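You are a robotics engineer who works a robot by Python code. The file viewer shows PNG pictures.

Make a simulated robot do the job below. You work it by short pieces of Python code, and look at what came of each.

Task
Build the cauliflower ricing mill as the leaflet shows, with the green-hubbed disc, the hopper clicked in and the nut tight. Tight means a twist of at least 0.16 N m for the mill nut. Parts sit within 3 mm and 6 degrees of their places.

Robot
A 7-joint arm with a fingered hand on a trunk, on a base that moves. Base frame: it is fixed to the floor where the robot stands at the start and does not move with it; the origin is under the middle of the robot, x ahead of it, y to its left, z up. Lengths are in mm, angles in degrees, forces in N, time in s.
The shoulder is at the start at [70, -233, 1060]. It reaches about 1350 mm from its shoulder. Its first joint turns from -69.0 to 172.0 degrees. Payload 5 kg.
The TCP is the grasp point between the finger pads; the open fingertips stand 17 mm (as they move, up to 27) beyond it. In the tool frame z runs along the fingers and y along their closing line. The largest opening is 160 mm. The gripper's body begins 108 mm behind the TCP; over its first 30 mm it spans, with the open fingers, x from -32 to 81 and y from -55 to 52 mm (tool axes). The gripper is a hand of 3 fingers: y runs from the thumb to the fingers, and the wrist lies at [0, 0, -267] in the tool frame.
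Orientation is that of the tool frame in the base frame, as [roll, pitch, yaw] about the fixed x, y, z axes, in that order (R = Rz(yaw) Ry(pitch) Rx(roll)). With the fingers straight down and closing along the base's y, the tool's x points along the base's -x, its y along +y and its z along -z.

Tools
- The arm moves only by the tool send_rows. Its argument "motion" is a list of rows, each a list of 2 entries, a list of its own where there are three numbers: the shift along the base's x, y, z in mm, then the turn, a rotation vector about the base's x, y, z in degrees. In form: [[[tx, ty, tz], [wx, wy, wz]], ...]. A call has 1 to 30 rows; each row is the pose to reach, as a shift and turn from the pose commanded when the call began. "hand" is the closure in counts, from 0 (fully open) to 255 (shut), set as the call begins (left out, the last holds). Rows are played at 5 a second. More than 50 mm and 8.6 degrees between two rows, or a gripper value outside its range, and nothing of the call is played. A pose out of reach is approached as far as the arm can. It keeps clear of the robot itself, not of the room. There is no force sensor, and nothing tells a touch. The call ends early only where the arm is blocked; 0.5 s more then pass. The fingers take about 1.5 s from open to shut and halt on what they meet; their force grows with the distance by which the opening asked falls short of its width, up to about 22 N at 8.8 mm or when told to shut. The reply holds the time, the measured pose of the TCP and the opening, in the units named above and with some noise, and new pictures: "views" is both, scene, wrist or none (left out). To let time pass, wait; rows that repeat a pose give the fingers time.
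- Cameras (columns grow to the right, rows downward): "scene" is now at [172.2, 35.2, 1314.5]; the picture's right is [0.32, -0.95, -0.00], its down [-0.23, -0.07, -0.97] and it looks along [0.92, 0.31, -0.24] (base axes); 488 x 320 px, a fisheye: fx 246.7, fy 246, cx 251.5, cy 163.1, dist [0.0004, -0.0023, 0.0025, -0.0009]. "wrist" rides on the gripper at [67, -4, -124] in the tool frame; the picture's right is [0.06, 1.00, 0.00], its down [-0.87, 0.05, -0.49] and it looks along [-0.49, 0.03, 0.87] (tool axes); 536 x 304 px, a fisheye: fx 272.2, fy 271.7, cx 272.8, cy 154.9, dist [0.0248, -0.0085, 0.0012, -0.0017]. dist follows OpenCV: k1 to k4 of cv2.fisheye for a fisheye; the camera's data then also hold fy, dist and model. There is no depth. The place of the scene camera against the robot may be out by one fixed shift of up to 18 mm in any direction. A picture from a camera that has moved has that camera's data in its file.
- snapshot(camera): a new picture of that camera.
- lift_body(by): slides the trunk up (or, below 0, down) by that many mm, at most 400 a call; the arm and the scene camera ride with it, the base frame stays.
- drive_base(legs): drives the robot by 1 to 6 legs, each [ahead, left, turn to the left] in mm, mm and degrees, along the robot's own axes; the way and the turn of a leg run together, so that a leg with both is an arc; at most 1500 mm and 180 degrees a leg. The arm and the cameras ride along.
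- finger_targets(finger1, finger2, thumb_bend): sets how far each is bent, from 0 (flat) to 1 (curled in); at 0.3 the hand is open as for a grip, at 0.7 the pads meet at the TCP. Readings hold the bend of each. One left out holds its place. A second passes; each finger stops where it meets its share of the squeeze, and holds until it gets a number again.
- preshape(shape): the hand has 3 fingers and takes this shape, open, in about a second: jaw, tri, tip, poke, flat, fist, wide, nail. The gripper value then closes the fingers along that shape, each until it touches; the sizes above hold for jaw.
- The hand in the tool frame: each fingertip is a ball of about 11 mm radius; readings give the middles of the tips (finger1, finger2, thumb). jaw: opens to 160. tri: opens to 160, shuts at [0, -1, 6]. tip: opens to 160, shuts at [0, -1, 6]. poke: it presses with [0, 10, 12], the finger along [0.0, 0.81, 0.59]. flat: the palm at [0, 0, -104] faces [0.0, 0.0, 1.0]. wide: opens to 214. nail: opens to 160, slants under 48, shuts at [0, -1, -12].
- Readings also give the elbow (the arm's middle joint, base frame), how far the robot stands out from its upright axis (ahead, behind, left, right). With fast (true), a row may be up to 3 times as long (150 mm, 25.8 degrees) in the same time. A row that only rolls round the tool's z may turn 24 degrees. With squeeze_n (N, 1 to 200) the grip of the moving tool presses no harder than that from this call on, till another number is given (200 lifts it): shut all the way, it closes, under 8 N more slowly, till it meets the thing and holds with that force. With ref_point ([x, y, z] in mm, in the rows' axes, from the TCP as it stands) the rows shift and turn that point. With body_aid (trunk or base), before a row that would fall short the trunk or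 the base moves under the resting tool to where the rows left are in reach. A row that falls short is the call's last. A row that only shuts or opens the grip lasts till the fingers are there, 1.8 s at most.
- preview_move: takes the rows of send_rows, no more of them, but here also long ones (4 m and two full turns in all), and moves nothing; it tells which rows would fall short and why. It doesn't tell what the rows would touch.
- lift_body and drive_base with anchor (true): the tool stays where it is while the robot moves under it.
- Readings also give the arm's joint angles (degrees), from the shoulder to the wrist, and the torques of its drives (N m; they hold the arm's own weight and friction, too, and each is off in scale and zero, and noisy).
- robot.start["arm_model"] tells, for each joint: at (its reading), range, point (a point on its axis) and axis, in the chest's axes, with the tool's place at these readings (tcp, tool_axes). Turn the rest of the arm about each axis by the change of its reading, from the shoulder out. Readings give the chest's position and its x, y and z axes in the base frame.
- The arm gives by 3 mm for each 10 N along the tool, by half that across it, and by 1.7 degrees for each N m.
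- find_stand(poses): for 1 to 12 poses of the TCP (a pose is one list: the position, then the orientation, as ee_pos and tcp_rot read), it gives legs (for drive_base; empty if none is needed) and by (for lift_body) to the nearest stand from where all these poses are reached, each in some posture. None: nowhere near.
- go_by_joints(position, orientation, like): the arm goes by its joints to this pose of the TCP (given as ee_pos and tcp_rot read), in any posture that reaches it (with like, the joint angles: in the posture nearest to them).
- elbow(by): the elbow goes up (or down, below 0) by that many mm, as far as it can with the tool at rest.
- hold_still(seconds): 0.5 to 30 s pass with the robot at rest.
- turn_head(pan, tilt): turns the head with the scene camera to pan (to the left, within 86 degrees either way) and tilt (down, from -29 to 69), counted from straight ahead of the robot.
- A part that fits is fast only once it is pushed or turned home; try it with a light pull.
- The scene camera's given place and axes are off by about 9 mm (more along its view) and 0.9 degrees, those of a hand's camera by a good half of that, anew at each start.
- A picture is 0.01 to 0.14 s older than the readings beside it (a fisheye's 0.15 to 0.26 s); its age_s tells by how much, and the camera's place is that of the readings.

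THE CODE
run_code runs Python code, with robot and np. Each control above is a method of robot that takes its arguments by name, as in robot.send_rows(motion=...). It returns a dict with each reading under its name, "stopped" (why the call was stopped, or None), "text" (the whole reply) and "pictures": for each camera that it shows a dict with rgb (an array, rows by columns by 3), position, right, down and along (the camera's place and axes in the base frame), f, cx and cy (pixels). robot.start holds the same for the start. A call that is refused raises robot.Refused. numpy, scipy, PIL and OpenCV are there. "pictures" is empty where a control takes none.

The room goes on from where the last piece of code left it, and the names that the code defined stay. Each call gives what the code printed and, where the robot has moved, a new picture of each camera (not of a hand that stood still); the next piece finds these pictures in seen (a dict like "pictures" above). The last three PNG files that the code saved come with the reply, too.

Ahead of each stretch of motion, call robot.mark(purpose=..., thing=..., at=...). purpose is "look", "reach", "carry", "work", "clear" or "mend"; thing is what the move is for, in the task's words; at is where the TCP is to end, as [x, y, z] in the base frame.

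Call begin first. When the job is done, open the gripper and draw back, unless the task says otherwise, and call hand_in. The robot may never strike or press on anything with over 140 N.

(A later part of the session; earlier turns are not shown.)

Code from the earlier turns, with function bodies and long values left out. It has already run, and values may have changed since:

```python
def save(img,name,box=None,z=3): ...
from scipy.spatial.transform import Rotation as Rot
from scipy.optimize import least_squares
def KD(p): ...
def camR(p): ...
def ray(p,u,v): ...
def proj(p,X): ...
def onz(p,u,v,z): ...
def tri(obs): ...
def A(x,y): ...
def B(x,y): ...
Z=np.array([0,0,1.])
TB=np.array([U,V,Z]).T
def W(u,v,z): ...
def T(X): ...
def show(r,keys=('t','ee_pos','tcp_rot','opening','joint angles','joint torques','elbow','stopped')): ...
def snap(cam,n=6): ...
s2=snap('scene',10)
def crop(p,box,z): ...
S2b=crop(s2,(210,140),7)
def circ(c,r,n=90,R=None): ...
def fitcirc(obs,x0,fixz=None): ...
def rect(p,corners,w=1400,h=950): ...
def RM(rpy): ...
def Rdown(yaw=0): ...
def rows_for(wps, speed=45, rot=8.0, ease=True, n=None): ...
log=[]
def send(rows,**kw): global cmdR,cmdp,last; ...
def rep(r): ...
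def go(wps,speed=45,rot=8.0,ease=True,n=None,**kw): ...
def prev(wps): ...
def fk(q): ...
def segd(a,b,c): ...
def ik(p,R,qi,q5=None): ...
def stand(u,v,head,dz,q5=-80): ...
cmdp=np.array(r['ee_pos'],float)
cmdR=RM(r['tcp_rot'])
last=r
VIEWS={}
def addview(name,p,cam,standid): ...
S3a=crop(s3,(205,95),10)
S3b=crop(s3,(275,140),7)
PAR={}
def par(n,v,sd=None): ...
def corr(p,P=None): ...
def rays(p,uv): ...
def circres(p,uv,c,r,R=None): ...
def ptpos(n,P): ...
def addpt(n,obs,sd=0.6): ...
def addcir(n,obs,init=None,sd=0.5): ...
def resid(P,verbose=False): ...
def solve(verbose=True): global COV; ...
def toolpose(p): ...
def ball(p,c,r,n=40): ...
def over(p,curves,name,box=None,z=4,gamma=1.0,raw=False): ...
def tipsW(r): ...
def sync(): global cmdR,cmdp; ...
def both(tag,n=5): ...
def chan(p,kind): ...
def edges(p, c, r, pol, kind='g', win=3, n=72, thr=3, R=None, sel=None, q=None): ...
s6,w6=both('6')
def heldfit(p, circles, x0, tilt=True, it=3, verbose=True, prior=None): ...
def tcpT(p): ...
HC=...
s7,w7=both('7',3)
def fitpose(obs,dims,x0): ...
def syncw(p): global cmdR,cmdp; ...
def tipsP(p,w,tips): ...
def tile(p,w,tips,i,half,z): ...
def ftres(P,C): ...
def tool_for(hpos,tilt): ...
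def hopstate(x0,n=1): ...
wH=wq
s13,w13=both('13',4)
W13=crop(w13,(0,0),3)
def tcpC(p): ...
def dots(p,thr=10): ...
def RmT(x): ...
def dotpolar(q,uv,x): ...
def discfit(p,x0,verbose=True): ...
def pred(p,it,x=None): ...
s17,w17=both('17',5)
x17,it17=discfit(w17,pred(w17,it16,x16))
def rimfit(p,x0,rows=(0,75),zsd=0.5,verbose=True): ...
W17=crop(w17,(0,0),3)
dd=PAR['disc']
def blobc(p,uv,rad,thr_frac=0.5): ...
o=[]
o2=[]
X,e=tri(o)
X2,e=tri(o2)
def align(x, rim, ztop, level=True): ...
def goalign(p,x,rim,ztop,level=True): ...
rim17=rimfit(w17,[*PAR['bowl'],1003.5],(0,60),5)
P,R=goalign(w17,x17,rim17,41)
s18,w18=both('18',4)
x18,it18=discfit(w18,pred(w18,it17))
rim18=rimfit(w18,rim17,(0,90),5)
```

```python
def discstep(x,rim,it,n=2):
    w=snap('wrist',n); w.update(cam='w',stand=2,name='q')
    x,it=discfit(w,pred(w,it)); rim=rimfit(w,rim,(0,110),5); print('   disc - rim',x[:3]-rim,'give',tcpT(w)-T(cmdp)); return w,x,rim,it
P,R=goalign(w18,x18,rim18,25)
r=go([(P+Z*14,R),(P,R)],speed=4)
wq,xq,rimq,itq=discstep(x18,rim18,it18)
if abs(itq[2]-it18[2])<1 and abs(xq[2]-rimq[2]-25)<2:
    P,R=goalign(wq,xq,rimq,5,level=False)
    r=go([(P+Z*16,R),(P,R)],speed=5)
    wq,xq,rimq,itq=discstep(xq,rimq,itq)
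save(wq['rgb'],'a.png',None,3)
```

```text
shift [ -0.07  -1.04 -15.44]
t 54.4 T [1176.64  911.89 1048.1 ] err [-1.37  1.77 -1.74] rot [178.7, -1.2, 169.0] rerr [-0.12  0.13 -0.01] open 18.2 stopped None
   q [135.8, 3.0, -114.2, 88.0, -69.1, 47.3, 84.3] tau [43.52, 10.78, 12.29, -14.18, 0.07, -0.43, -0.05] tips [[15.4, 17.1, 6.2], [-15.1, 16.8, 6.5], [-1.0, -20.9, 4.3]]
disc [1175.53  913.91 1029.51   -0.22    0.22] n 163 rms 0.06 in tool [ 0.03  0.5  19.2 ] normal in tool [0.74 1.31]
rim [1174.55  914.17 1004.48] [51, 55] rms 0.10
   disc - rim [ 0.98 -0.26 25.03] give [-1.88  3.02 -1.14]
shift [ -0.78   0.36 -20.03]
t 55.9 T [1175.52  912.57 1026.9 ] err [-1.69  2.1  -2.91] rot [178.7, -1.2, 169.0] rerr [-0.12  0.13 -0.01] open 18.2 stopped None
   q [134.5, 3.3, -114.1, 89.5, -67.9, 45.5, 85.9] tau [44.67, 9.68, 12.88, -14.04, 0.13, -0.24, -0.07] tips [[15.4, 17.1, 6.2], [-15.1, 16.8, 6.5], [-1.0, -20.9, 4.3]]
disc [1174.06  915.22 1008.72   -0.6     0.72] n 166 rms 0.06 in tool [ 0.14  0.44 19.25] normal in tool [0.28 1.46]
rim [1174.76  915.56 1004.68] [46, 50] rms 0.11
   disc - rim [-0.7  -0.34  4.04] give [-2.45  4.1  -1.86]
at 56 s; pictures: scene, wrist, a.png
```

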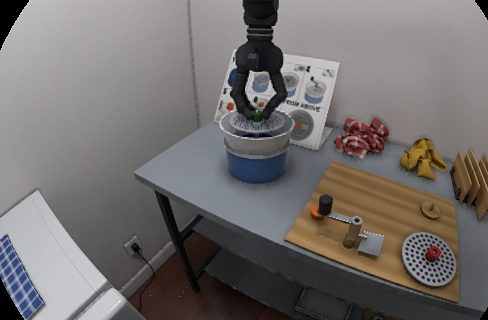

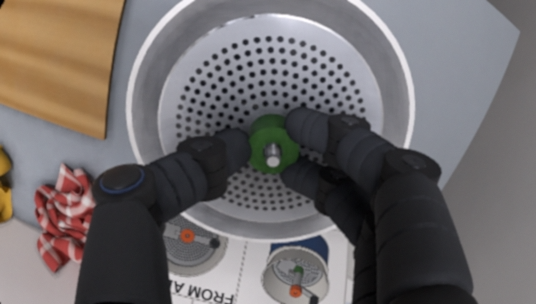

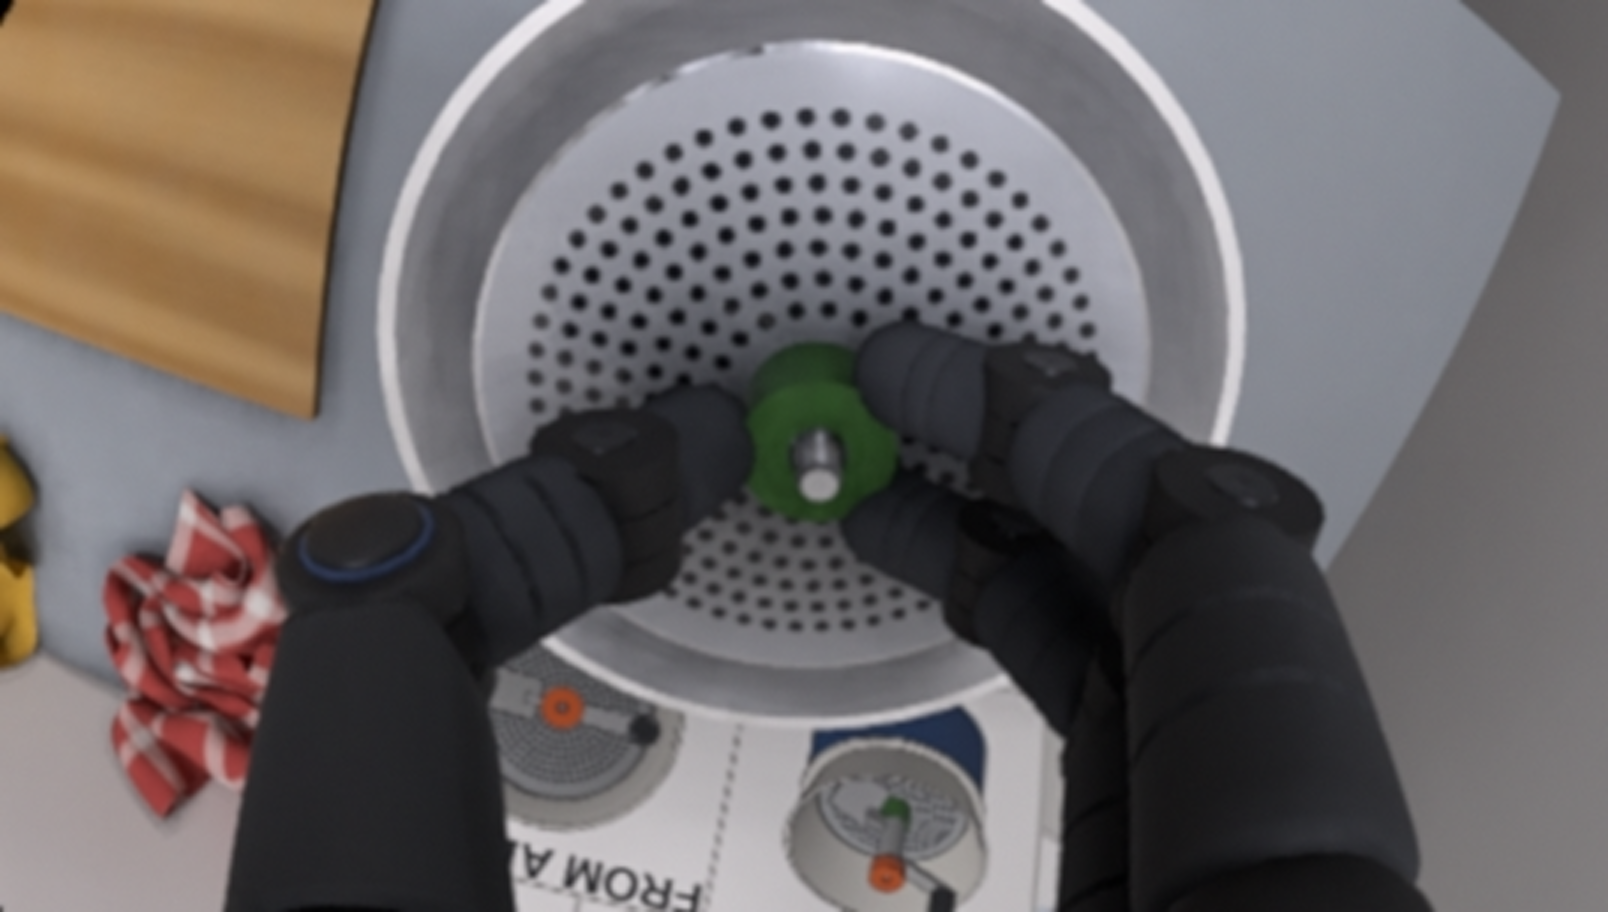

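```python
P,R=goalign(wq,xq,rimq,-51.5,level=False)
r=go([(P+Z*45,R),(P+Z*6,R),(P,R)],speed=9)
wq,xq,rimq,itq=discstep(xq,rimq,itq)
save(wq['rgb'],'a.png',None,3)
```

```text
shift [  0.9    0.44 -55.54]
t 57.5 T [1176.16  913.1   973.7 ] err [-1.96  2.19 -0.57] rot [178.6, -1.0, 168.9] rerr [ 0.03 -0.04 -0.11] open 18.2 stopped None
   q [131.0, 3.8, -114.4, 92.2, -65.5, 41.0, 88.8] tau [41.96, 8.95, 9.89, -13.49, -0.28, -1.59, -0.06] tips [[15.4, 17.1, 6.2], [-15.1, 16.8, 6.5], [-1.0, -20.9, 4.3]]
disc [1175.94  914.52  955.53    0.01    0.11] n 151 rms 0.07 in tool [ 0.28  0.25 19.13] normal in tool [0.79 1.19]
rim [1176.31  914.37 1002.93] [33, 36] rms 0.12
   disc - rim [ -0.37   0.15 -47.41] give [-1.44  3.11  0.38]
at 57 s; pictures: scene, wrist, a.png
```

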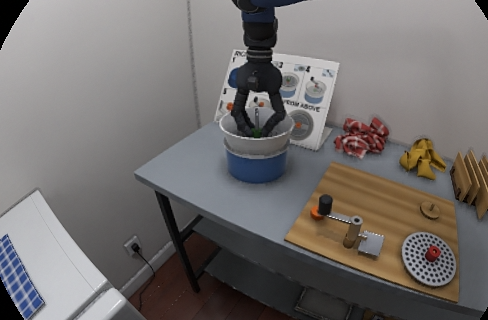

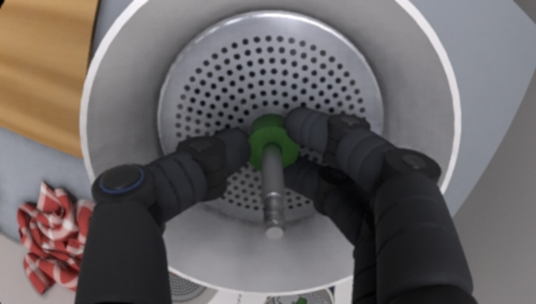

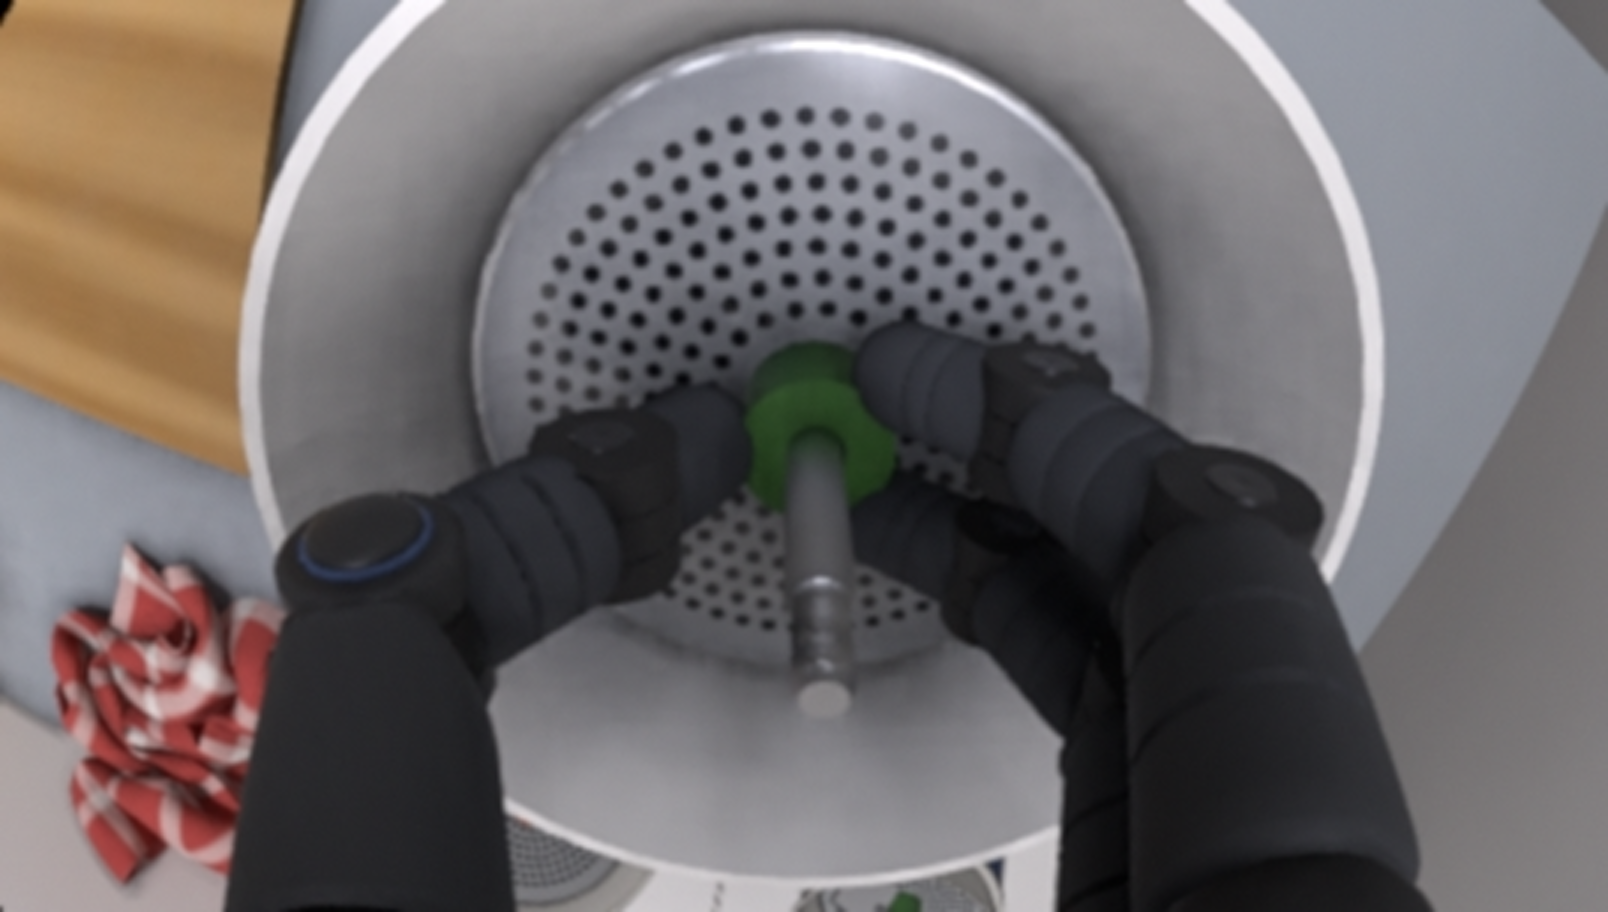

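```python
wD=snap('wrist',5); wD.update(cam='w',stand=2,name='q')
xq,itq=discfit(wD,xq)
selD=lambda a,g:(a[1]<160 or (a[1]>270 and 180<a[0]<345))
xr,cv=heldfit(wD,[c[:5]+(selD,) for c in HC[:2]],[*rimq,0,0],tilt=False); print(xq[:3]-xr[:3])
xr,cv=heldfit(wD,[c[:5]+(selD,) for c in HC[:2]],[*rimq,0,0],tilt=True); print(xq[:3]-xr[:3])
# ledge depth in the same kind of view
for p in (wH,w13):
    x=rimfit(p,[*PAR['bowl'],1004.5],(0,300),5,False); q=corr(p)
    for rr_ in (65.7,):
        e=np.array([a[1:] for a in edges(p,W(x[0],x[1],x[2]-54),rr_,1,'g',win=3,thr=2,n=90)])
        s=least_squares(lambda y:circres(q,e,W(x[0],x[1],x[2]+y[0]),y[1]),[-54,65.7],loss='soft_l1',f_scale=0.2); print('ledge',s.x,len(e),np.median(np.abs(s.fun)))
print(PAR['hop:led'],PAR['hop:ro'],PAR['hop:ri'])
print('tip',[T(onz(corr(wD),*crop(wD,(0,0),3)(824,698)[1:],z)) for z in (1038,1039,1040,1041)])
save(w7['rgb'],'a.png',(0,0,130,150),8)
save(s17['rgb'],'b.png',(222,85,292,120),20)
```

```text
disc [1175.95  914.52  955.53    0.01    0.11] n 151 rms 0.07 in tool [ 0.28  0.25 19.13] normal in tool [0.78 1.19]
fit [1176.44  914.42 1003.06    0.     -0.  ] n [31, 36] med 0.1
[ -0.49   0.1  -47.53]
fit [1176.21  914.3  1002.95    0.1    -0.17] n [31, 35] med 0.1
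[ -0.26   0.22 -47.43]
ledge [-54.15  65.9 ] 84 0.12232875670013563
ledge [-53.85  65.67] 85 0.15874987454726447
[886.8   65.43] [940.58  96.01] [940.99  91.34]
tip [array([1176.12,  914.11, 1038.  ]), array([1175.19,  913.78, 1039.  ]), array([1174.26,  913.44, 1040.  ]), array([1173.33,  913.11, 1041.  ])]
at 57 s; pictures: a.png, b.png
```

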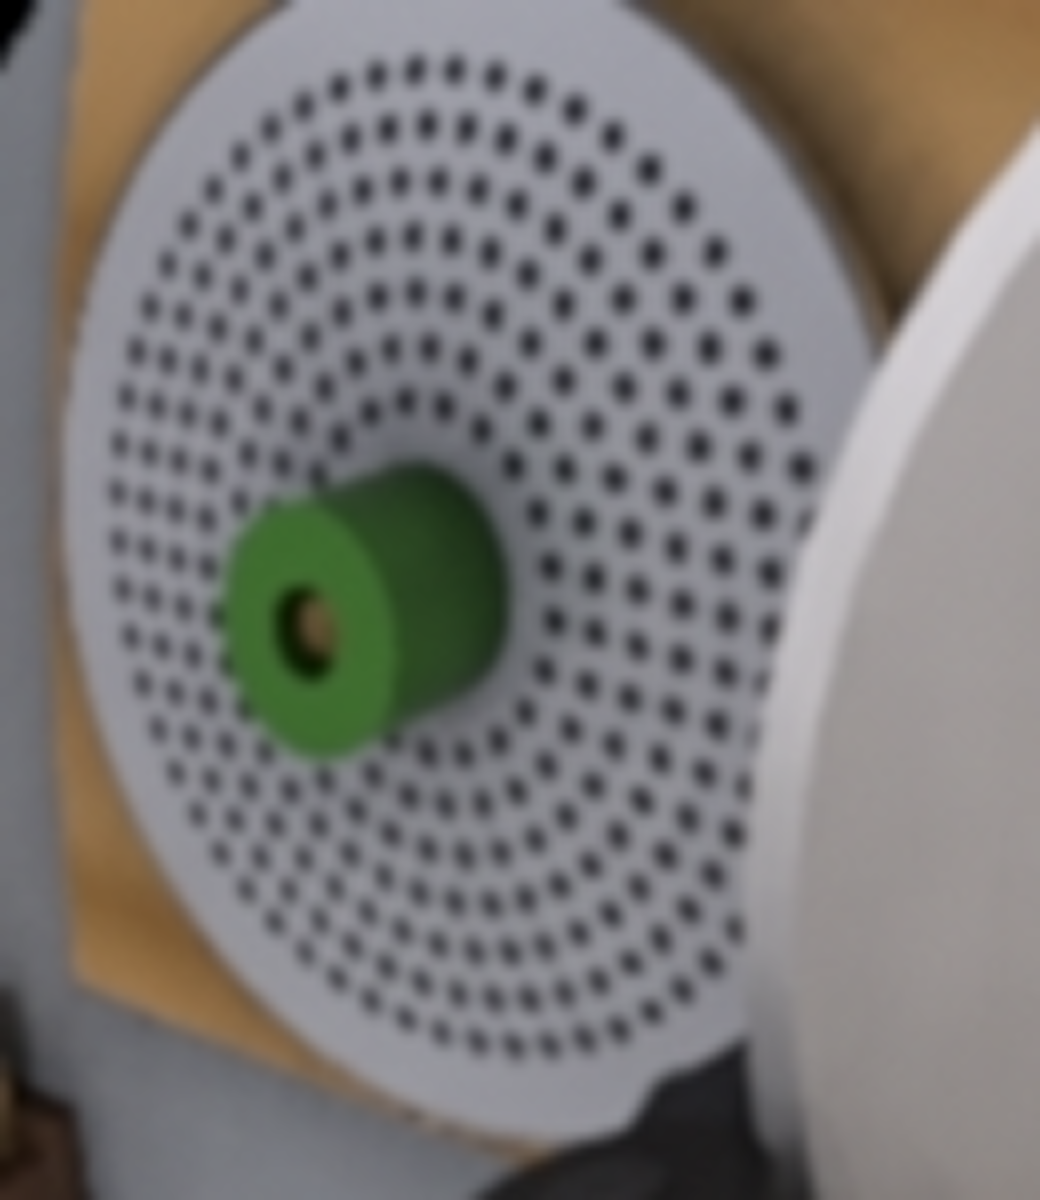

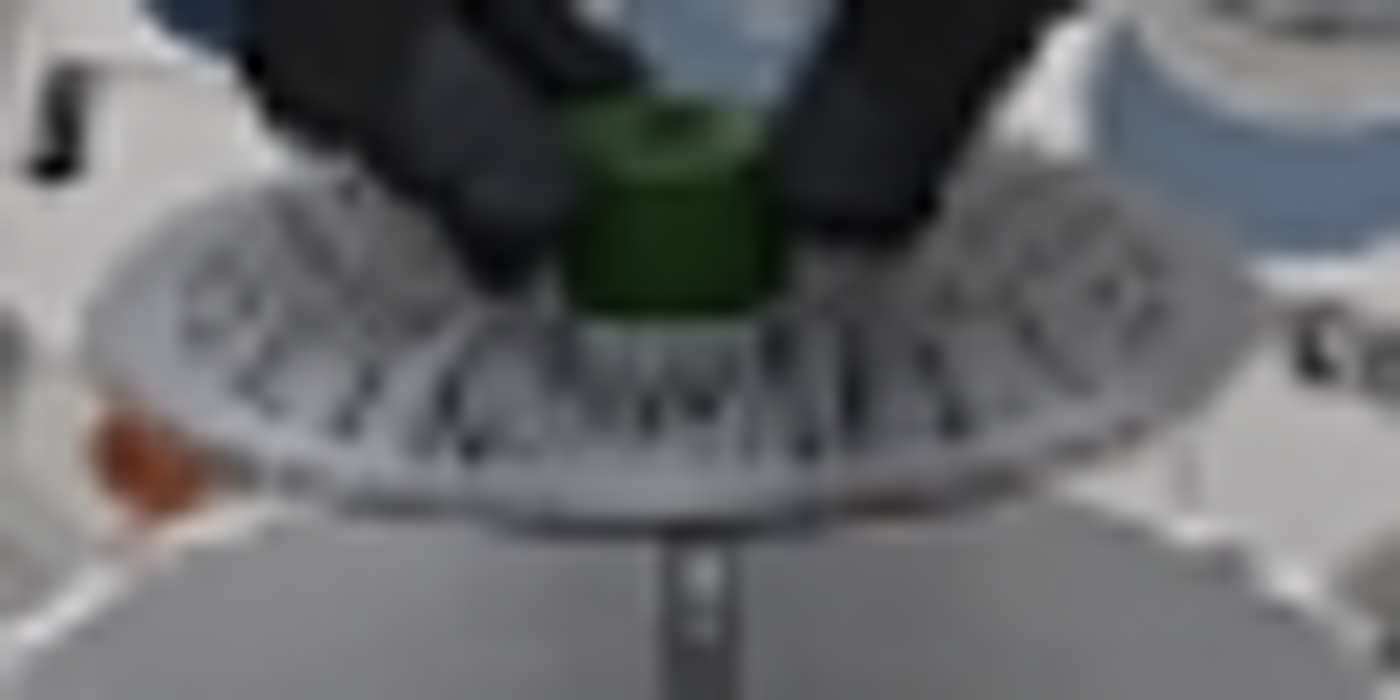

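```python
def Jac(r):
    q=np.array(r['joint angles']); a,_,pts,ax=fk(q); C=np.array(r['chest axes']).T
    return np.array([np.r_[TB.T@C@np.cross(ax[i],(a-pts[i])/1000),TB.T@C@ax[i]] for i in range(7)])
SDT=np.array([1,.7,.7,.4,.15,.1,.04])
def force(r,base):
    dt=np.array(r['joint torques'])-np.array(base); J=Jac(r)
    A_=J[:,[0,1,2,5]]/SDT[:,None]; f=np.linalg.lstsq(A_,-dt/SDT,rcond=None)[0]; return f  # force on the hand (u,v,z), moment z
print(force(last,[45.0,9.4,12.7,-13.6,0.1,-0.27,-0.06]))
for r_ in log[11:17]: print(r_['t'],force(r_,[43.4,10,11.6,-14.6,0,-0.22,-0.12]))
```

```text
[-4.72 -0.26  6.05 -0.  ]
33.6 [-0.08  0.41  1.04 -0.02]
34.2 [ 0.33  3.07  8.69 -0.03]
35.0 [-0.12  0.2  20.34  0.04]
35.7 [-0.48  0.33 31.15  0.06]
36.6 [-1.01  1.3  -5.05  0.1 ]
37.1 [ -0.47   1.96 -11.04  -0.02]
at 57 s; pictures: none, as the robot has not moved
```

```python
robot.mark(purpose='work',thing='green-hubbed disc',at=list(map(float,cmdp-Z*3)))
r=send([[list(W(-0.9,0,-0.5)),[0,0,0]],[list(W(-0.9,0,-2.5)),[0,0,0]]])
print(force(last,[45.0,9.4,12.7,-13.6,0.1,-0.27,-0.06]))
wq,xq,rimq,itq=discstep(xq,rimq,itq)
```

```text
t 57.9 T [1176.07  913.06  973.4 ] err [-1.15  2.14  1.63] rot [178.6, -1.0, 168.8] rerr [ 0.03 -0.04 -0.21] open 18.2 stopped None
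   q [131.0, 3.9, -114.3, 92.3, -65.5, 40.8, 88.9] tau [38.21, 6.96, 9.28, -10.25, 0.07, -0.83, -0.05] tips [[15.4, 17.1, 6.2], [-15.1, 16.8, 6.5], [-1.0, -20.9, 4.3]]
[-1.6  -0.64 11.72  0.01]
disc [1176.05  914.75  955.67    0.15   -0.15] n 150 rms 0.07 in tool [ 0.05  0.4  18.59] normal in tool [0.99 1.18]
rim [1176.22  914.78 1004.92] [33, 35] rms 0.12
   disc - rim [ -0.17  -0.03 -49.25] give [-0.65  3.13  2.48]
at 58 s; pictures: scene, wrist
```

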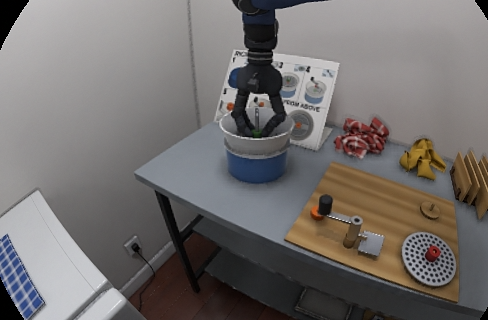

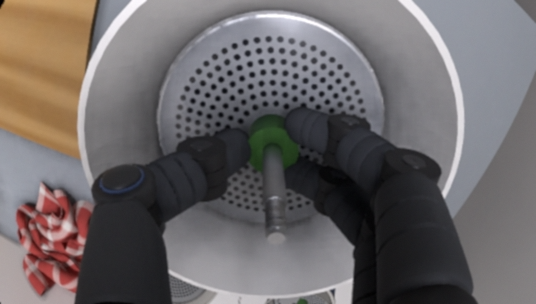

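```python
robot.mark(purpose='clear',thing='green-hubbed disc',at=list(map(float,W(1175,914,1066))))
rows=[[[0,0,z],[0,0,0]] for z in (3,4.5,5,12,35,65,88,97)]
r=send(rows,hand=180)
s19,w19=both('19',3); del VIEWS['w19']
x19,_=discfit(w19,[1175.5,914.5,955.5,0,0]); rim19=rimfit(w19,rimq,(0,110),5); print(x19[:3]-rim19)
save(w19['rgb'],'a.png',None,2.5)
robot.mark(purpose='reach',thing='crank',at=list(map(float,W(1016,614,930))))
rows=rows_for([(W(1120,800,1068),Rdown(38)),(W(1016,614,1015),Rdown(83))],speed=38)
print(robot.preview_move(motion=rows)['text'])
```

```text
t 59.9 T [1176.73  912.61 1066.7 ] err [-0.49  1.69 -2.07] rot [178.7, -1.0, 168.8] rerr [-0.07 -0.06 -0.21] open 62.4 stopped None
   q [137.0, 2.7, -114.3, 86.8, -70.1, 49.0, 82.9] tau [43.01, 9.93, 11.17, -14.23, 0.0, -0.2, -0.08] tips [[14.7, 42.0, 7.6], [-14.7, 41.7, 6.0], [0.0, -43.2, 4.7]]
cam in tool [  66.97   -6.21 -125.62] [ 0.1  -0.03 -0.18] scene [ 675.12  650.15 1269.4 ] [ 0.81  0.06 -0.58]
disc [1174.31  913.39  957.74   -0.29    0.17] n 251 rms 0.10 in tool [ -0.72  -0.87 109.89] normal in tool [0.85 1.42]
rim [1174.67  913.51 1005.79] [56, 60] rms 0.09
[ -0.36  -0.11 -48.05]
every row is in reach
fingertips at the last pose, as now bent (base frame): [[1139.0, 119.0, 1006.0], [1155.0, 145.0, 1007.0], [1218.0, 86.0, 1008.0]]
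at 60 s; pictures: scene, wrist, a.png
```

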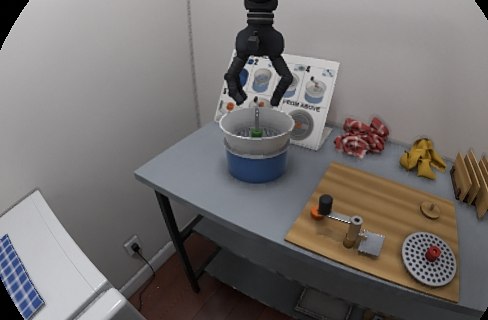

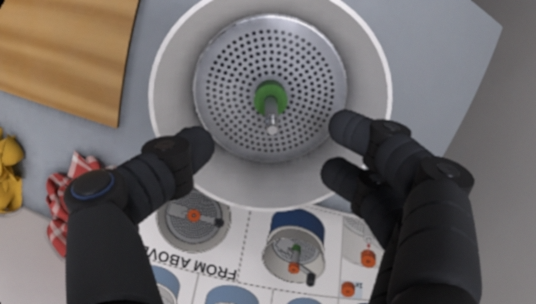

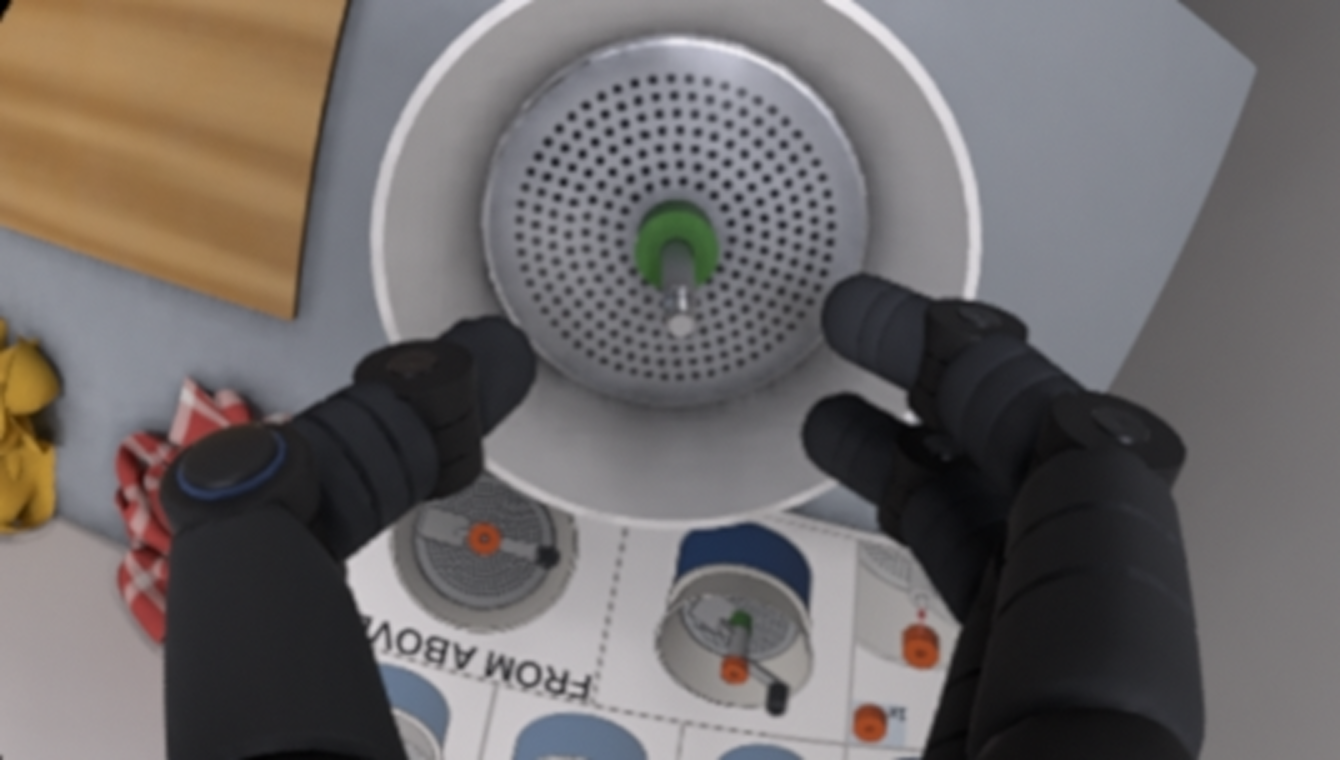

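```python
r=send(rows+[rows[-1]],hand=175)
s20,w20=both('20',5); print(tcpT(w20),T(cmdp))
over(w20,[ptpos(n,PAR)[None] for n in ('crank:top','knob','nut:top','boardFL')],'a.png',None,3); save(s20['rgb'],'b.png',(290,150,410,280),8)
```

```text
t 63.3 T [1014.11  617.56 1012.9 ] err [-1.88  3.56 -2.1 ] rot [179.9, 0.4, -123.0] rerr [0.41 0.05 0.  ] open 66.9 stopped None
   q [149.9, 31.5, -114.8, 134.0, -60.2, 41.9, 34.4] tau [26.73, -9.38, 10.19, -12.87, 0.03, -0.27, -0.12] tips [[15.2, 42.6, 6.3], [-14.7, 43.4, 5.7], [0.2, -46.3, 4.7]]
cam in tool [  68.39   -4.22 -124.59] [ 0.18 -0.09 -0.08] scene [ 674.24  647.16 1270.7 ] [ 0.82  0.06 -0.58]
[1012.02  615.42 1012.65] [1016.  614. 1015.]
at 63 s; pictures: scene, wrist, a.png, b.png
```

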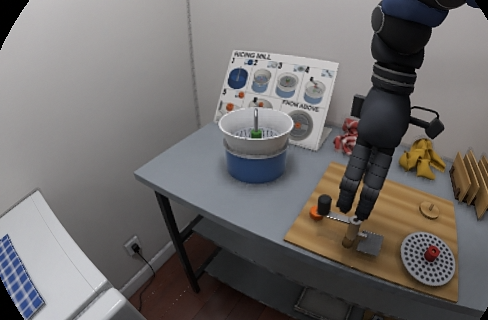

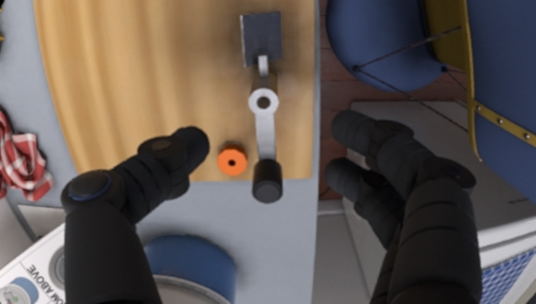

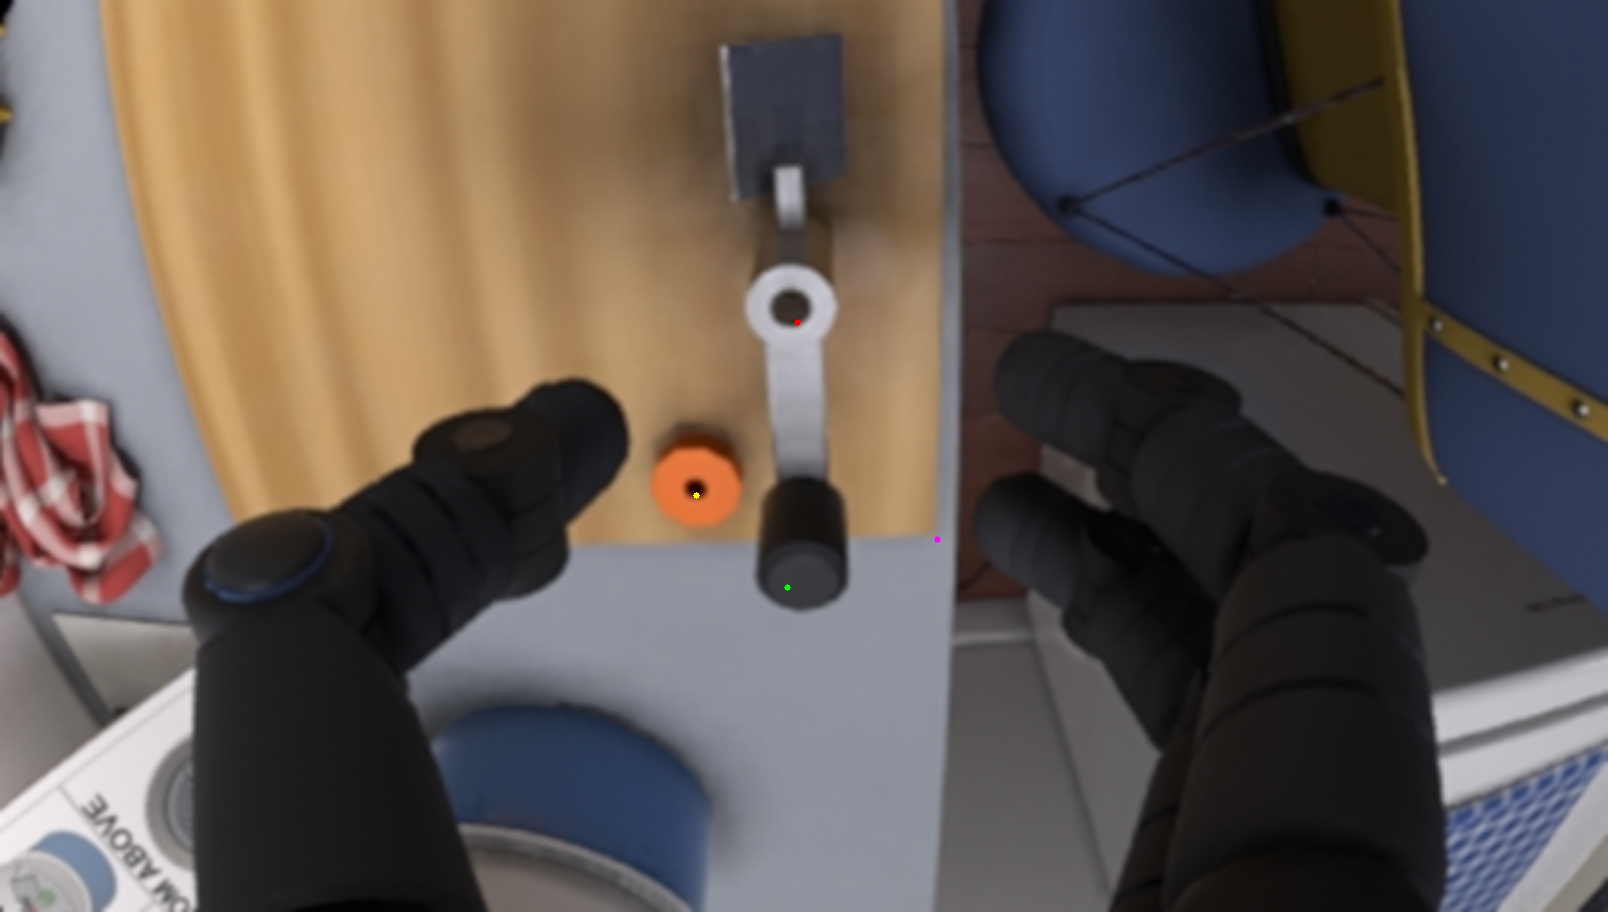

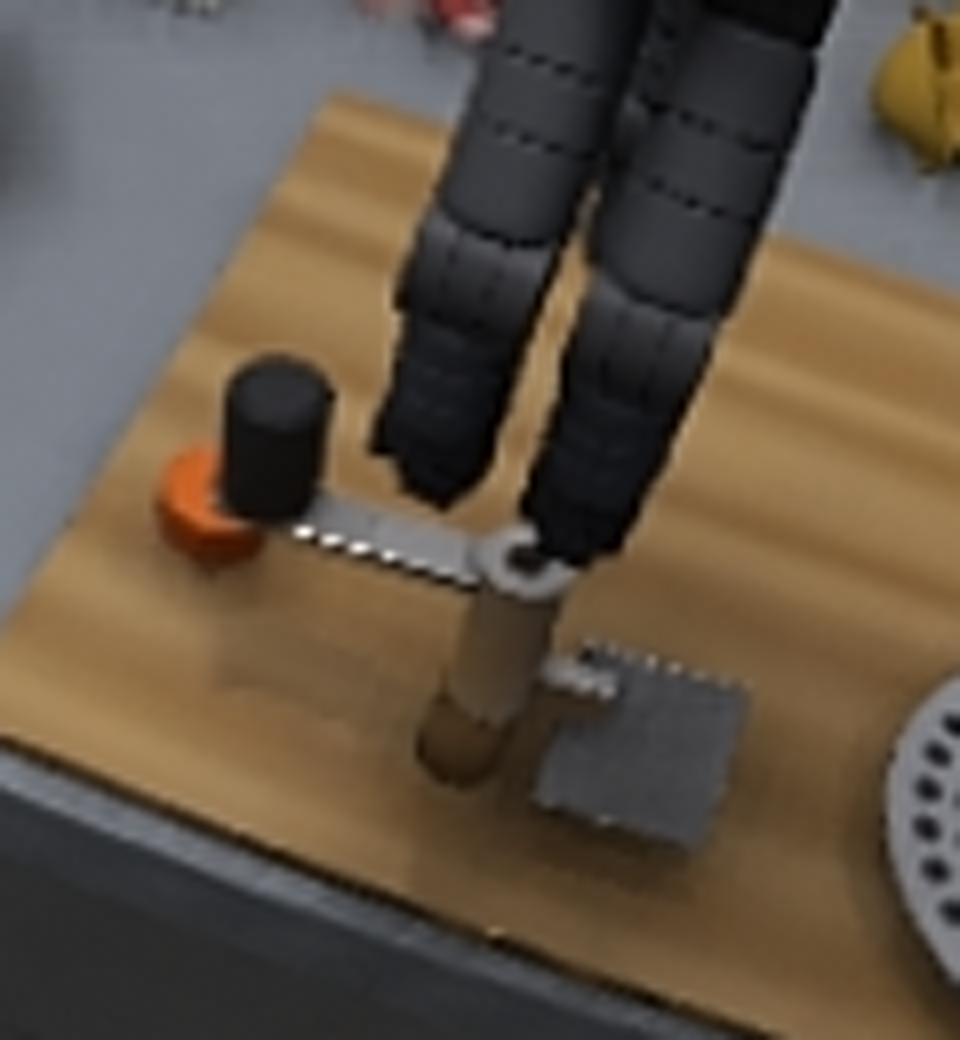

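```python
WP=np.array([67,-4,-124.])
W20=crop(w20,(0,0),3)
addpt('crank:top',[W20(790,307)],0.4); addpt('knob',[W20(802,580)],0.5); addpt('nut:top',[W20(696,489)],0.4); addpt('boardFL',[W20(936,533)],0.8)
addpt('nut:top',[crop(w6,(0,0),3)(1358,-3)],1.0)
addcir('crank:tr',[W20(*q) for q in [(745,307),(758,277),(791,264),(824,277),(837,307),(825,336),(758,336)]],[940,12])
addcir('bowl:bot',[W20(*q) for q in [(440,738),(480,714),(550,704),(620,718),(680,757),(708,800)]],[868,85],sd=0.7)
addcir('bowl:bot',[S3a(*q) for q in [(245,745),(330,830),(420,868),(515,880),(620,865),(720,815),(785,745)]])
addpt('bladeA',[W20(724,46),S3b(765,676),S2b(752,668)],0.7); addpt('bladeB',[W20(842,34),S3b(714,815),S2b(731,822)],0.7); addpt('bladeC',[W20(735,200),S3b(622,636),S2b(594,654)],0.7); addpt('bladeD',[W20(845,183),S3b(577,772),S2b(574,808)],0.7)
addpt('strut',[W20(789,167),S3b(640,668),S2b(612,692)],0.8)
solve(False)
for n in ['crank','crank:top','crank:tr','knob','nut','nut:top','bladeA','bladeB','bladeC','bladeD','strut','bowl','bowl:bot','bowl:tip','boardFL','v_w20','of','ot']: print(n,PAR[n],COV[n])
c=PAR['crank']; k=PAR['knob']
cv=[circ(W(*c,z),12.3,24) for z in (PAR['crank:top'][0],896,870)]+[circ(W(k[0],k[1],z),11,24) for z in (k[2],PAR['crank:top'][0]-3)]+[circ(W(*PAR['nut'],z),17,24) for z in (PAR['nut:top'][0],870)]
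over(s2,cv,'a.png',(230,195,330,270),14); over(w20,cv,'b.png',(205,0,305,210),6)
```

```text
cost 220.81052703639523
mw [ 1.41  0.52 -7.43  0.23 -0.27  0.56] sd [0.69 0.83 1.26 0.07 0.06 0.07]
ms [14.7   0.92 -6.25  0.27 -0.38  0.08] sd [1.55 1.75 1.41 0.12 0.14 0.1 ]
st0 [0.26 1.23 0.04] sd [1.84 3.13 0.15]
st1 [-0.06  3.02 -0.16] sd [0.9  1.15 0.09]
crank [1020.24  611.46] [0.71 0.68]
crank:top [942.41] [1.71]
crank:tr [942.68  11.81] [2.03 0.17]
knob [1022.59  680.33  967.19] [0.81 0.98 1.75]
nut [1064.16  695.55] [0.75 1.15]
nut:top [888.79] [2.]
bladeA [1033.99  543.68  910.82] [0.98 0.83 2.4 ]
bladeB [1001.01  542.9   884.72] [0.91 0.87 2.4 ]
bladeC [1035.68  588.39  906.06] [1.01 0.87 2.46]
bladeD [1002.69  588.62  881.27] [0.96 1.59 2.85]
strut [1019.11  579.88  911.43] [0.98 0.9  2.55]
bowl [1176.3   911.88] [0.71 0.74]
bowl:bot [866.39  79.9 ] [2.25 1.36]
bowl:tip [1040.31] [1.41]
boardFL [973.63 734.19 870.27] [1.12 1.35 2.34]
v_w20 [ 0.07  0.03  0.3   0.04 -0.05  0.  ] [0.39 0.38 0.45 0.06 0.07 0.06]
of [-0.5  -0.71 -1.74] [0.74 0.88 1.46]
ot [0.27 0.27 0.36] [0.73 0.93 1.36]
at 63 s; pictures: a.png, b.png
```

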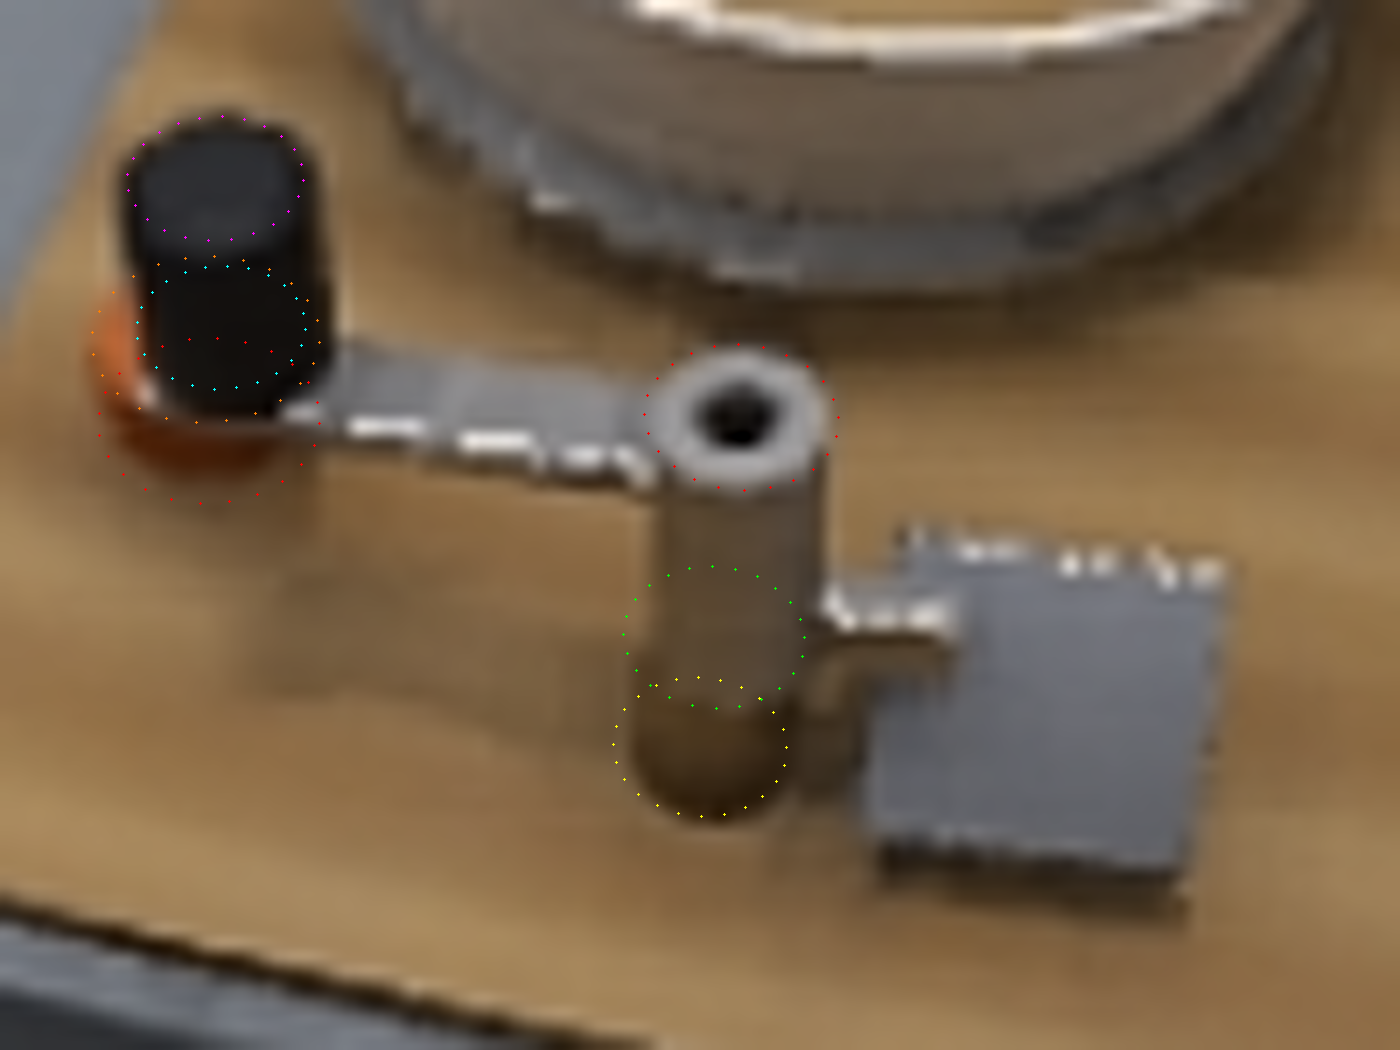

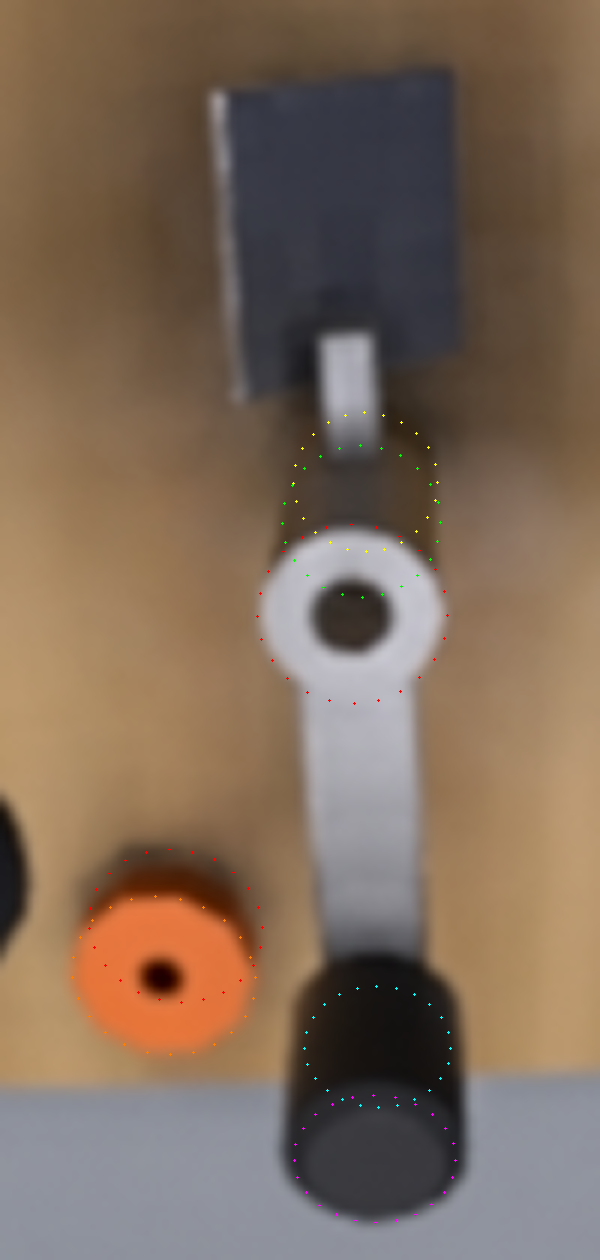

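```python
Rc=Rdown(88); Yc=Rc.apply([0,1,0])
tgt=W(*PAR['crank'],930)-0.9*Yc
d=tgt-tcpC(w20); print(T(d))
# take out the known tilt error of the hand
Ract=Rot.from_matrix(toolpose(w20)[1]); Rcmd=(Rc*Ract.inv())*cmdR
rows=rows_for([(cmdp+d*[1,1,0.55],Rcmd),(cmdp+d,Rcmd)],speed=20)
r=send(rows+[rows[-1]],hand=190)
s21,w21=both('21',5); print(tcpT(w21),T(cmdp),T(tgt))
cv=[circ(W(*PAR['crank'],PAR['crank:top'][0]),11.8,24)]+[ptpos(n,PAR)[None] for n in ('crank:top','knob','nut:top','bladeA','bladeB','bladeC','bladeD','strut')]+[ball(corr(w21),t,9.5) for t in tipsP(w21,w21,last['fingertips'])]
over(w21,cv,'a.png',(130,0,400,304),4); save(s21['rgb'],'b.png',(290,150,410,280),8)
```

```text
[  6.72  -4.36 -83.56]
t 64.8 T [1023.91  613.44  927.4 ] err [ 1.19  3.8  -4.04] rot [179.8, 0.0, -118.2] rerr [ 0.23  0.16 -0.17] open 53.8 stopped None
   q [143.2, 30.6, -118.2, 137.3, -58.0, 31.6, 31.4] tau [30.32, -7.92, 10.86, -10.88, 0.03, -0.36, -0.08] tips [[14.2, 37.8, 6.1], [-15.0, 37.8, 7.1], [0.4, -39.3, 5.1]]
cam in tool [  68.36   -4.33 -124.82] [ 0.02 -0.1  -0.17] scene [ 674.55  647.43 1270.3 ] [ 0.82  0.06 -0.58]
[1024.46  612.03  928.19] [1022.72  609.64  931.44] [1021.14  611.43  930.  ]
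at 65 s; pictures: scene, wrist, a.png, b.png
```

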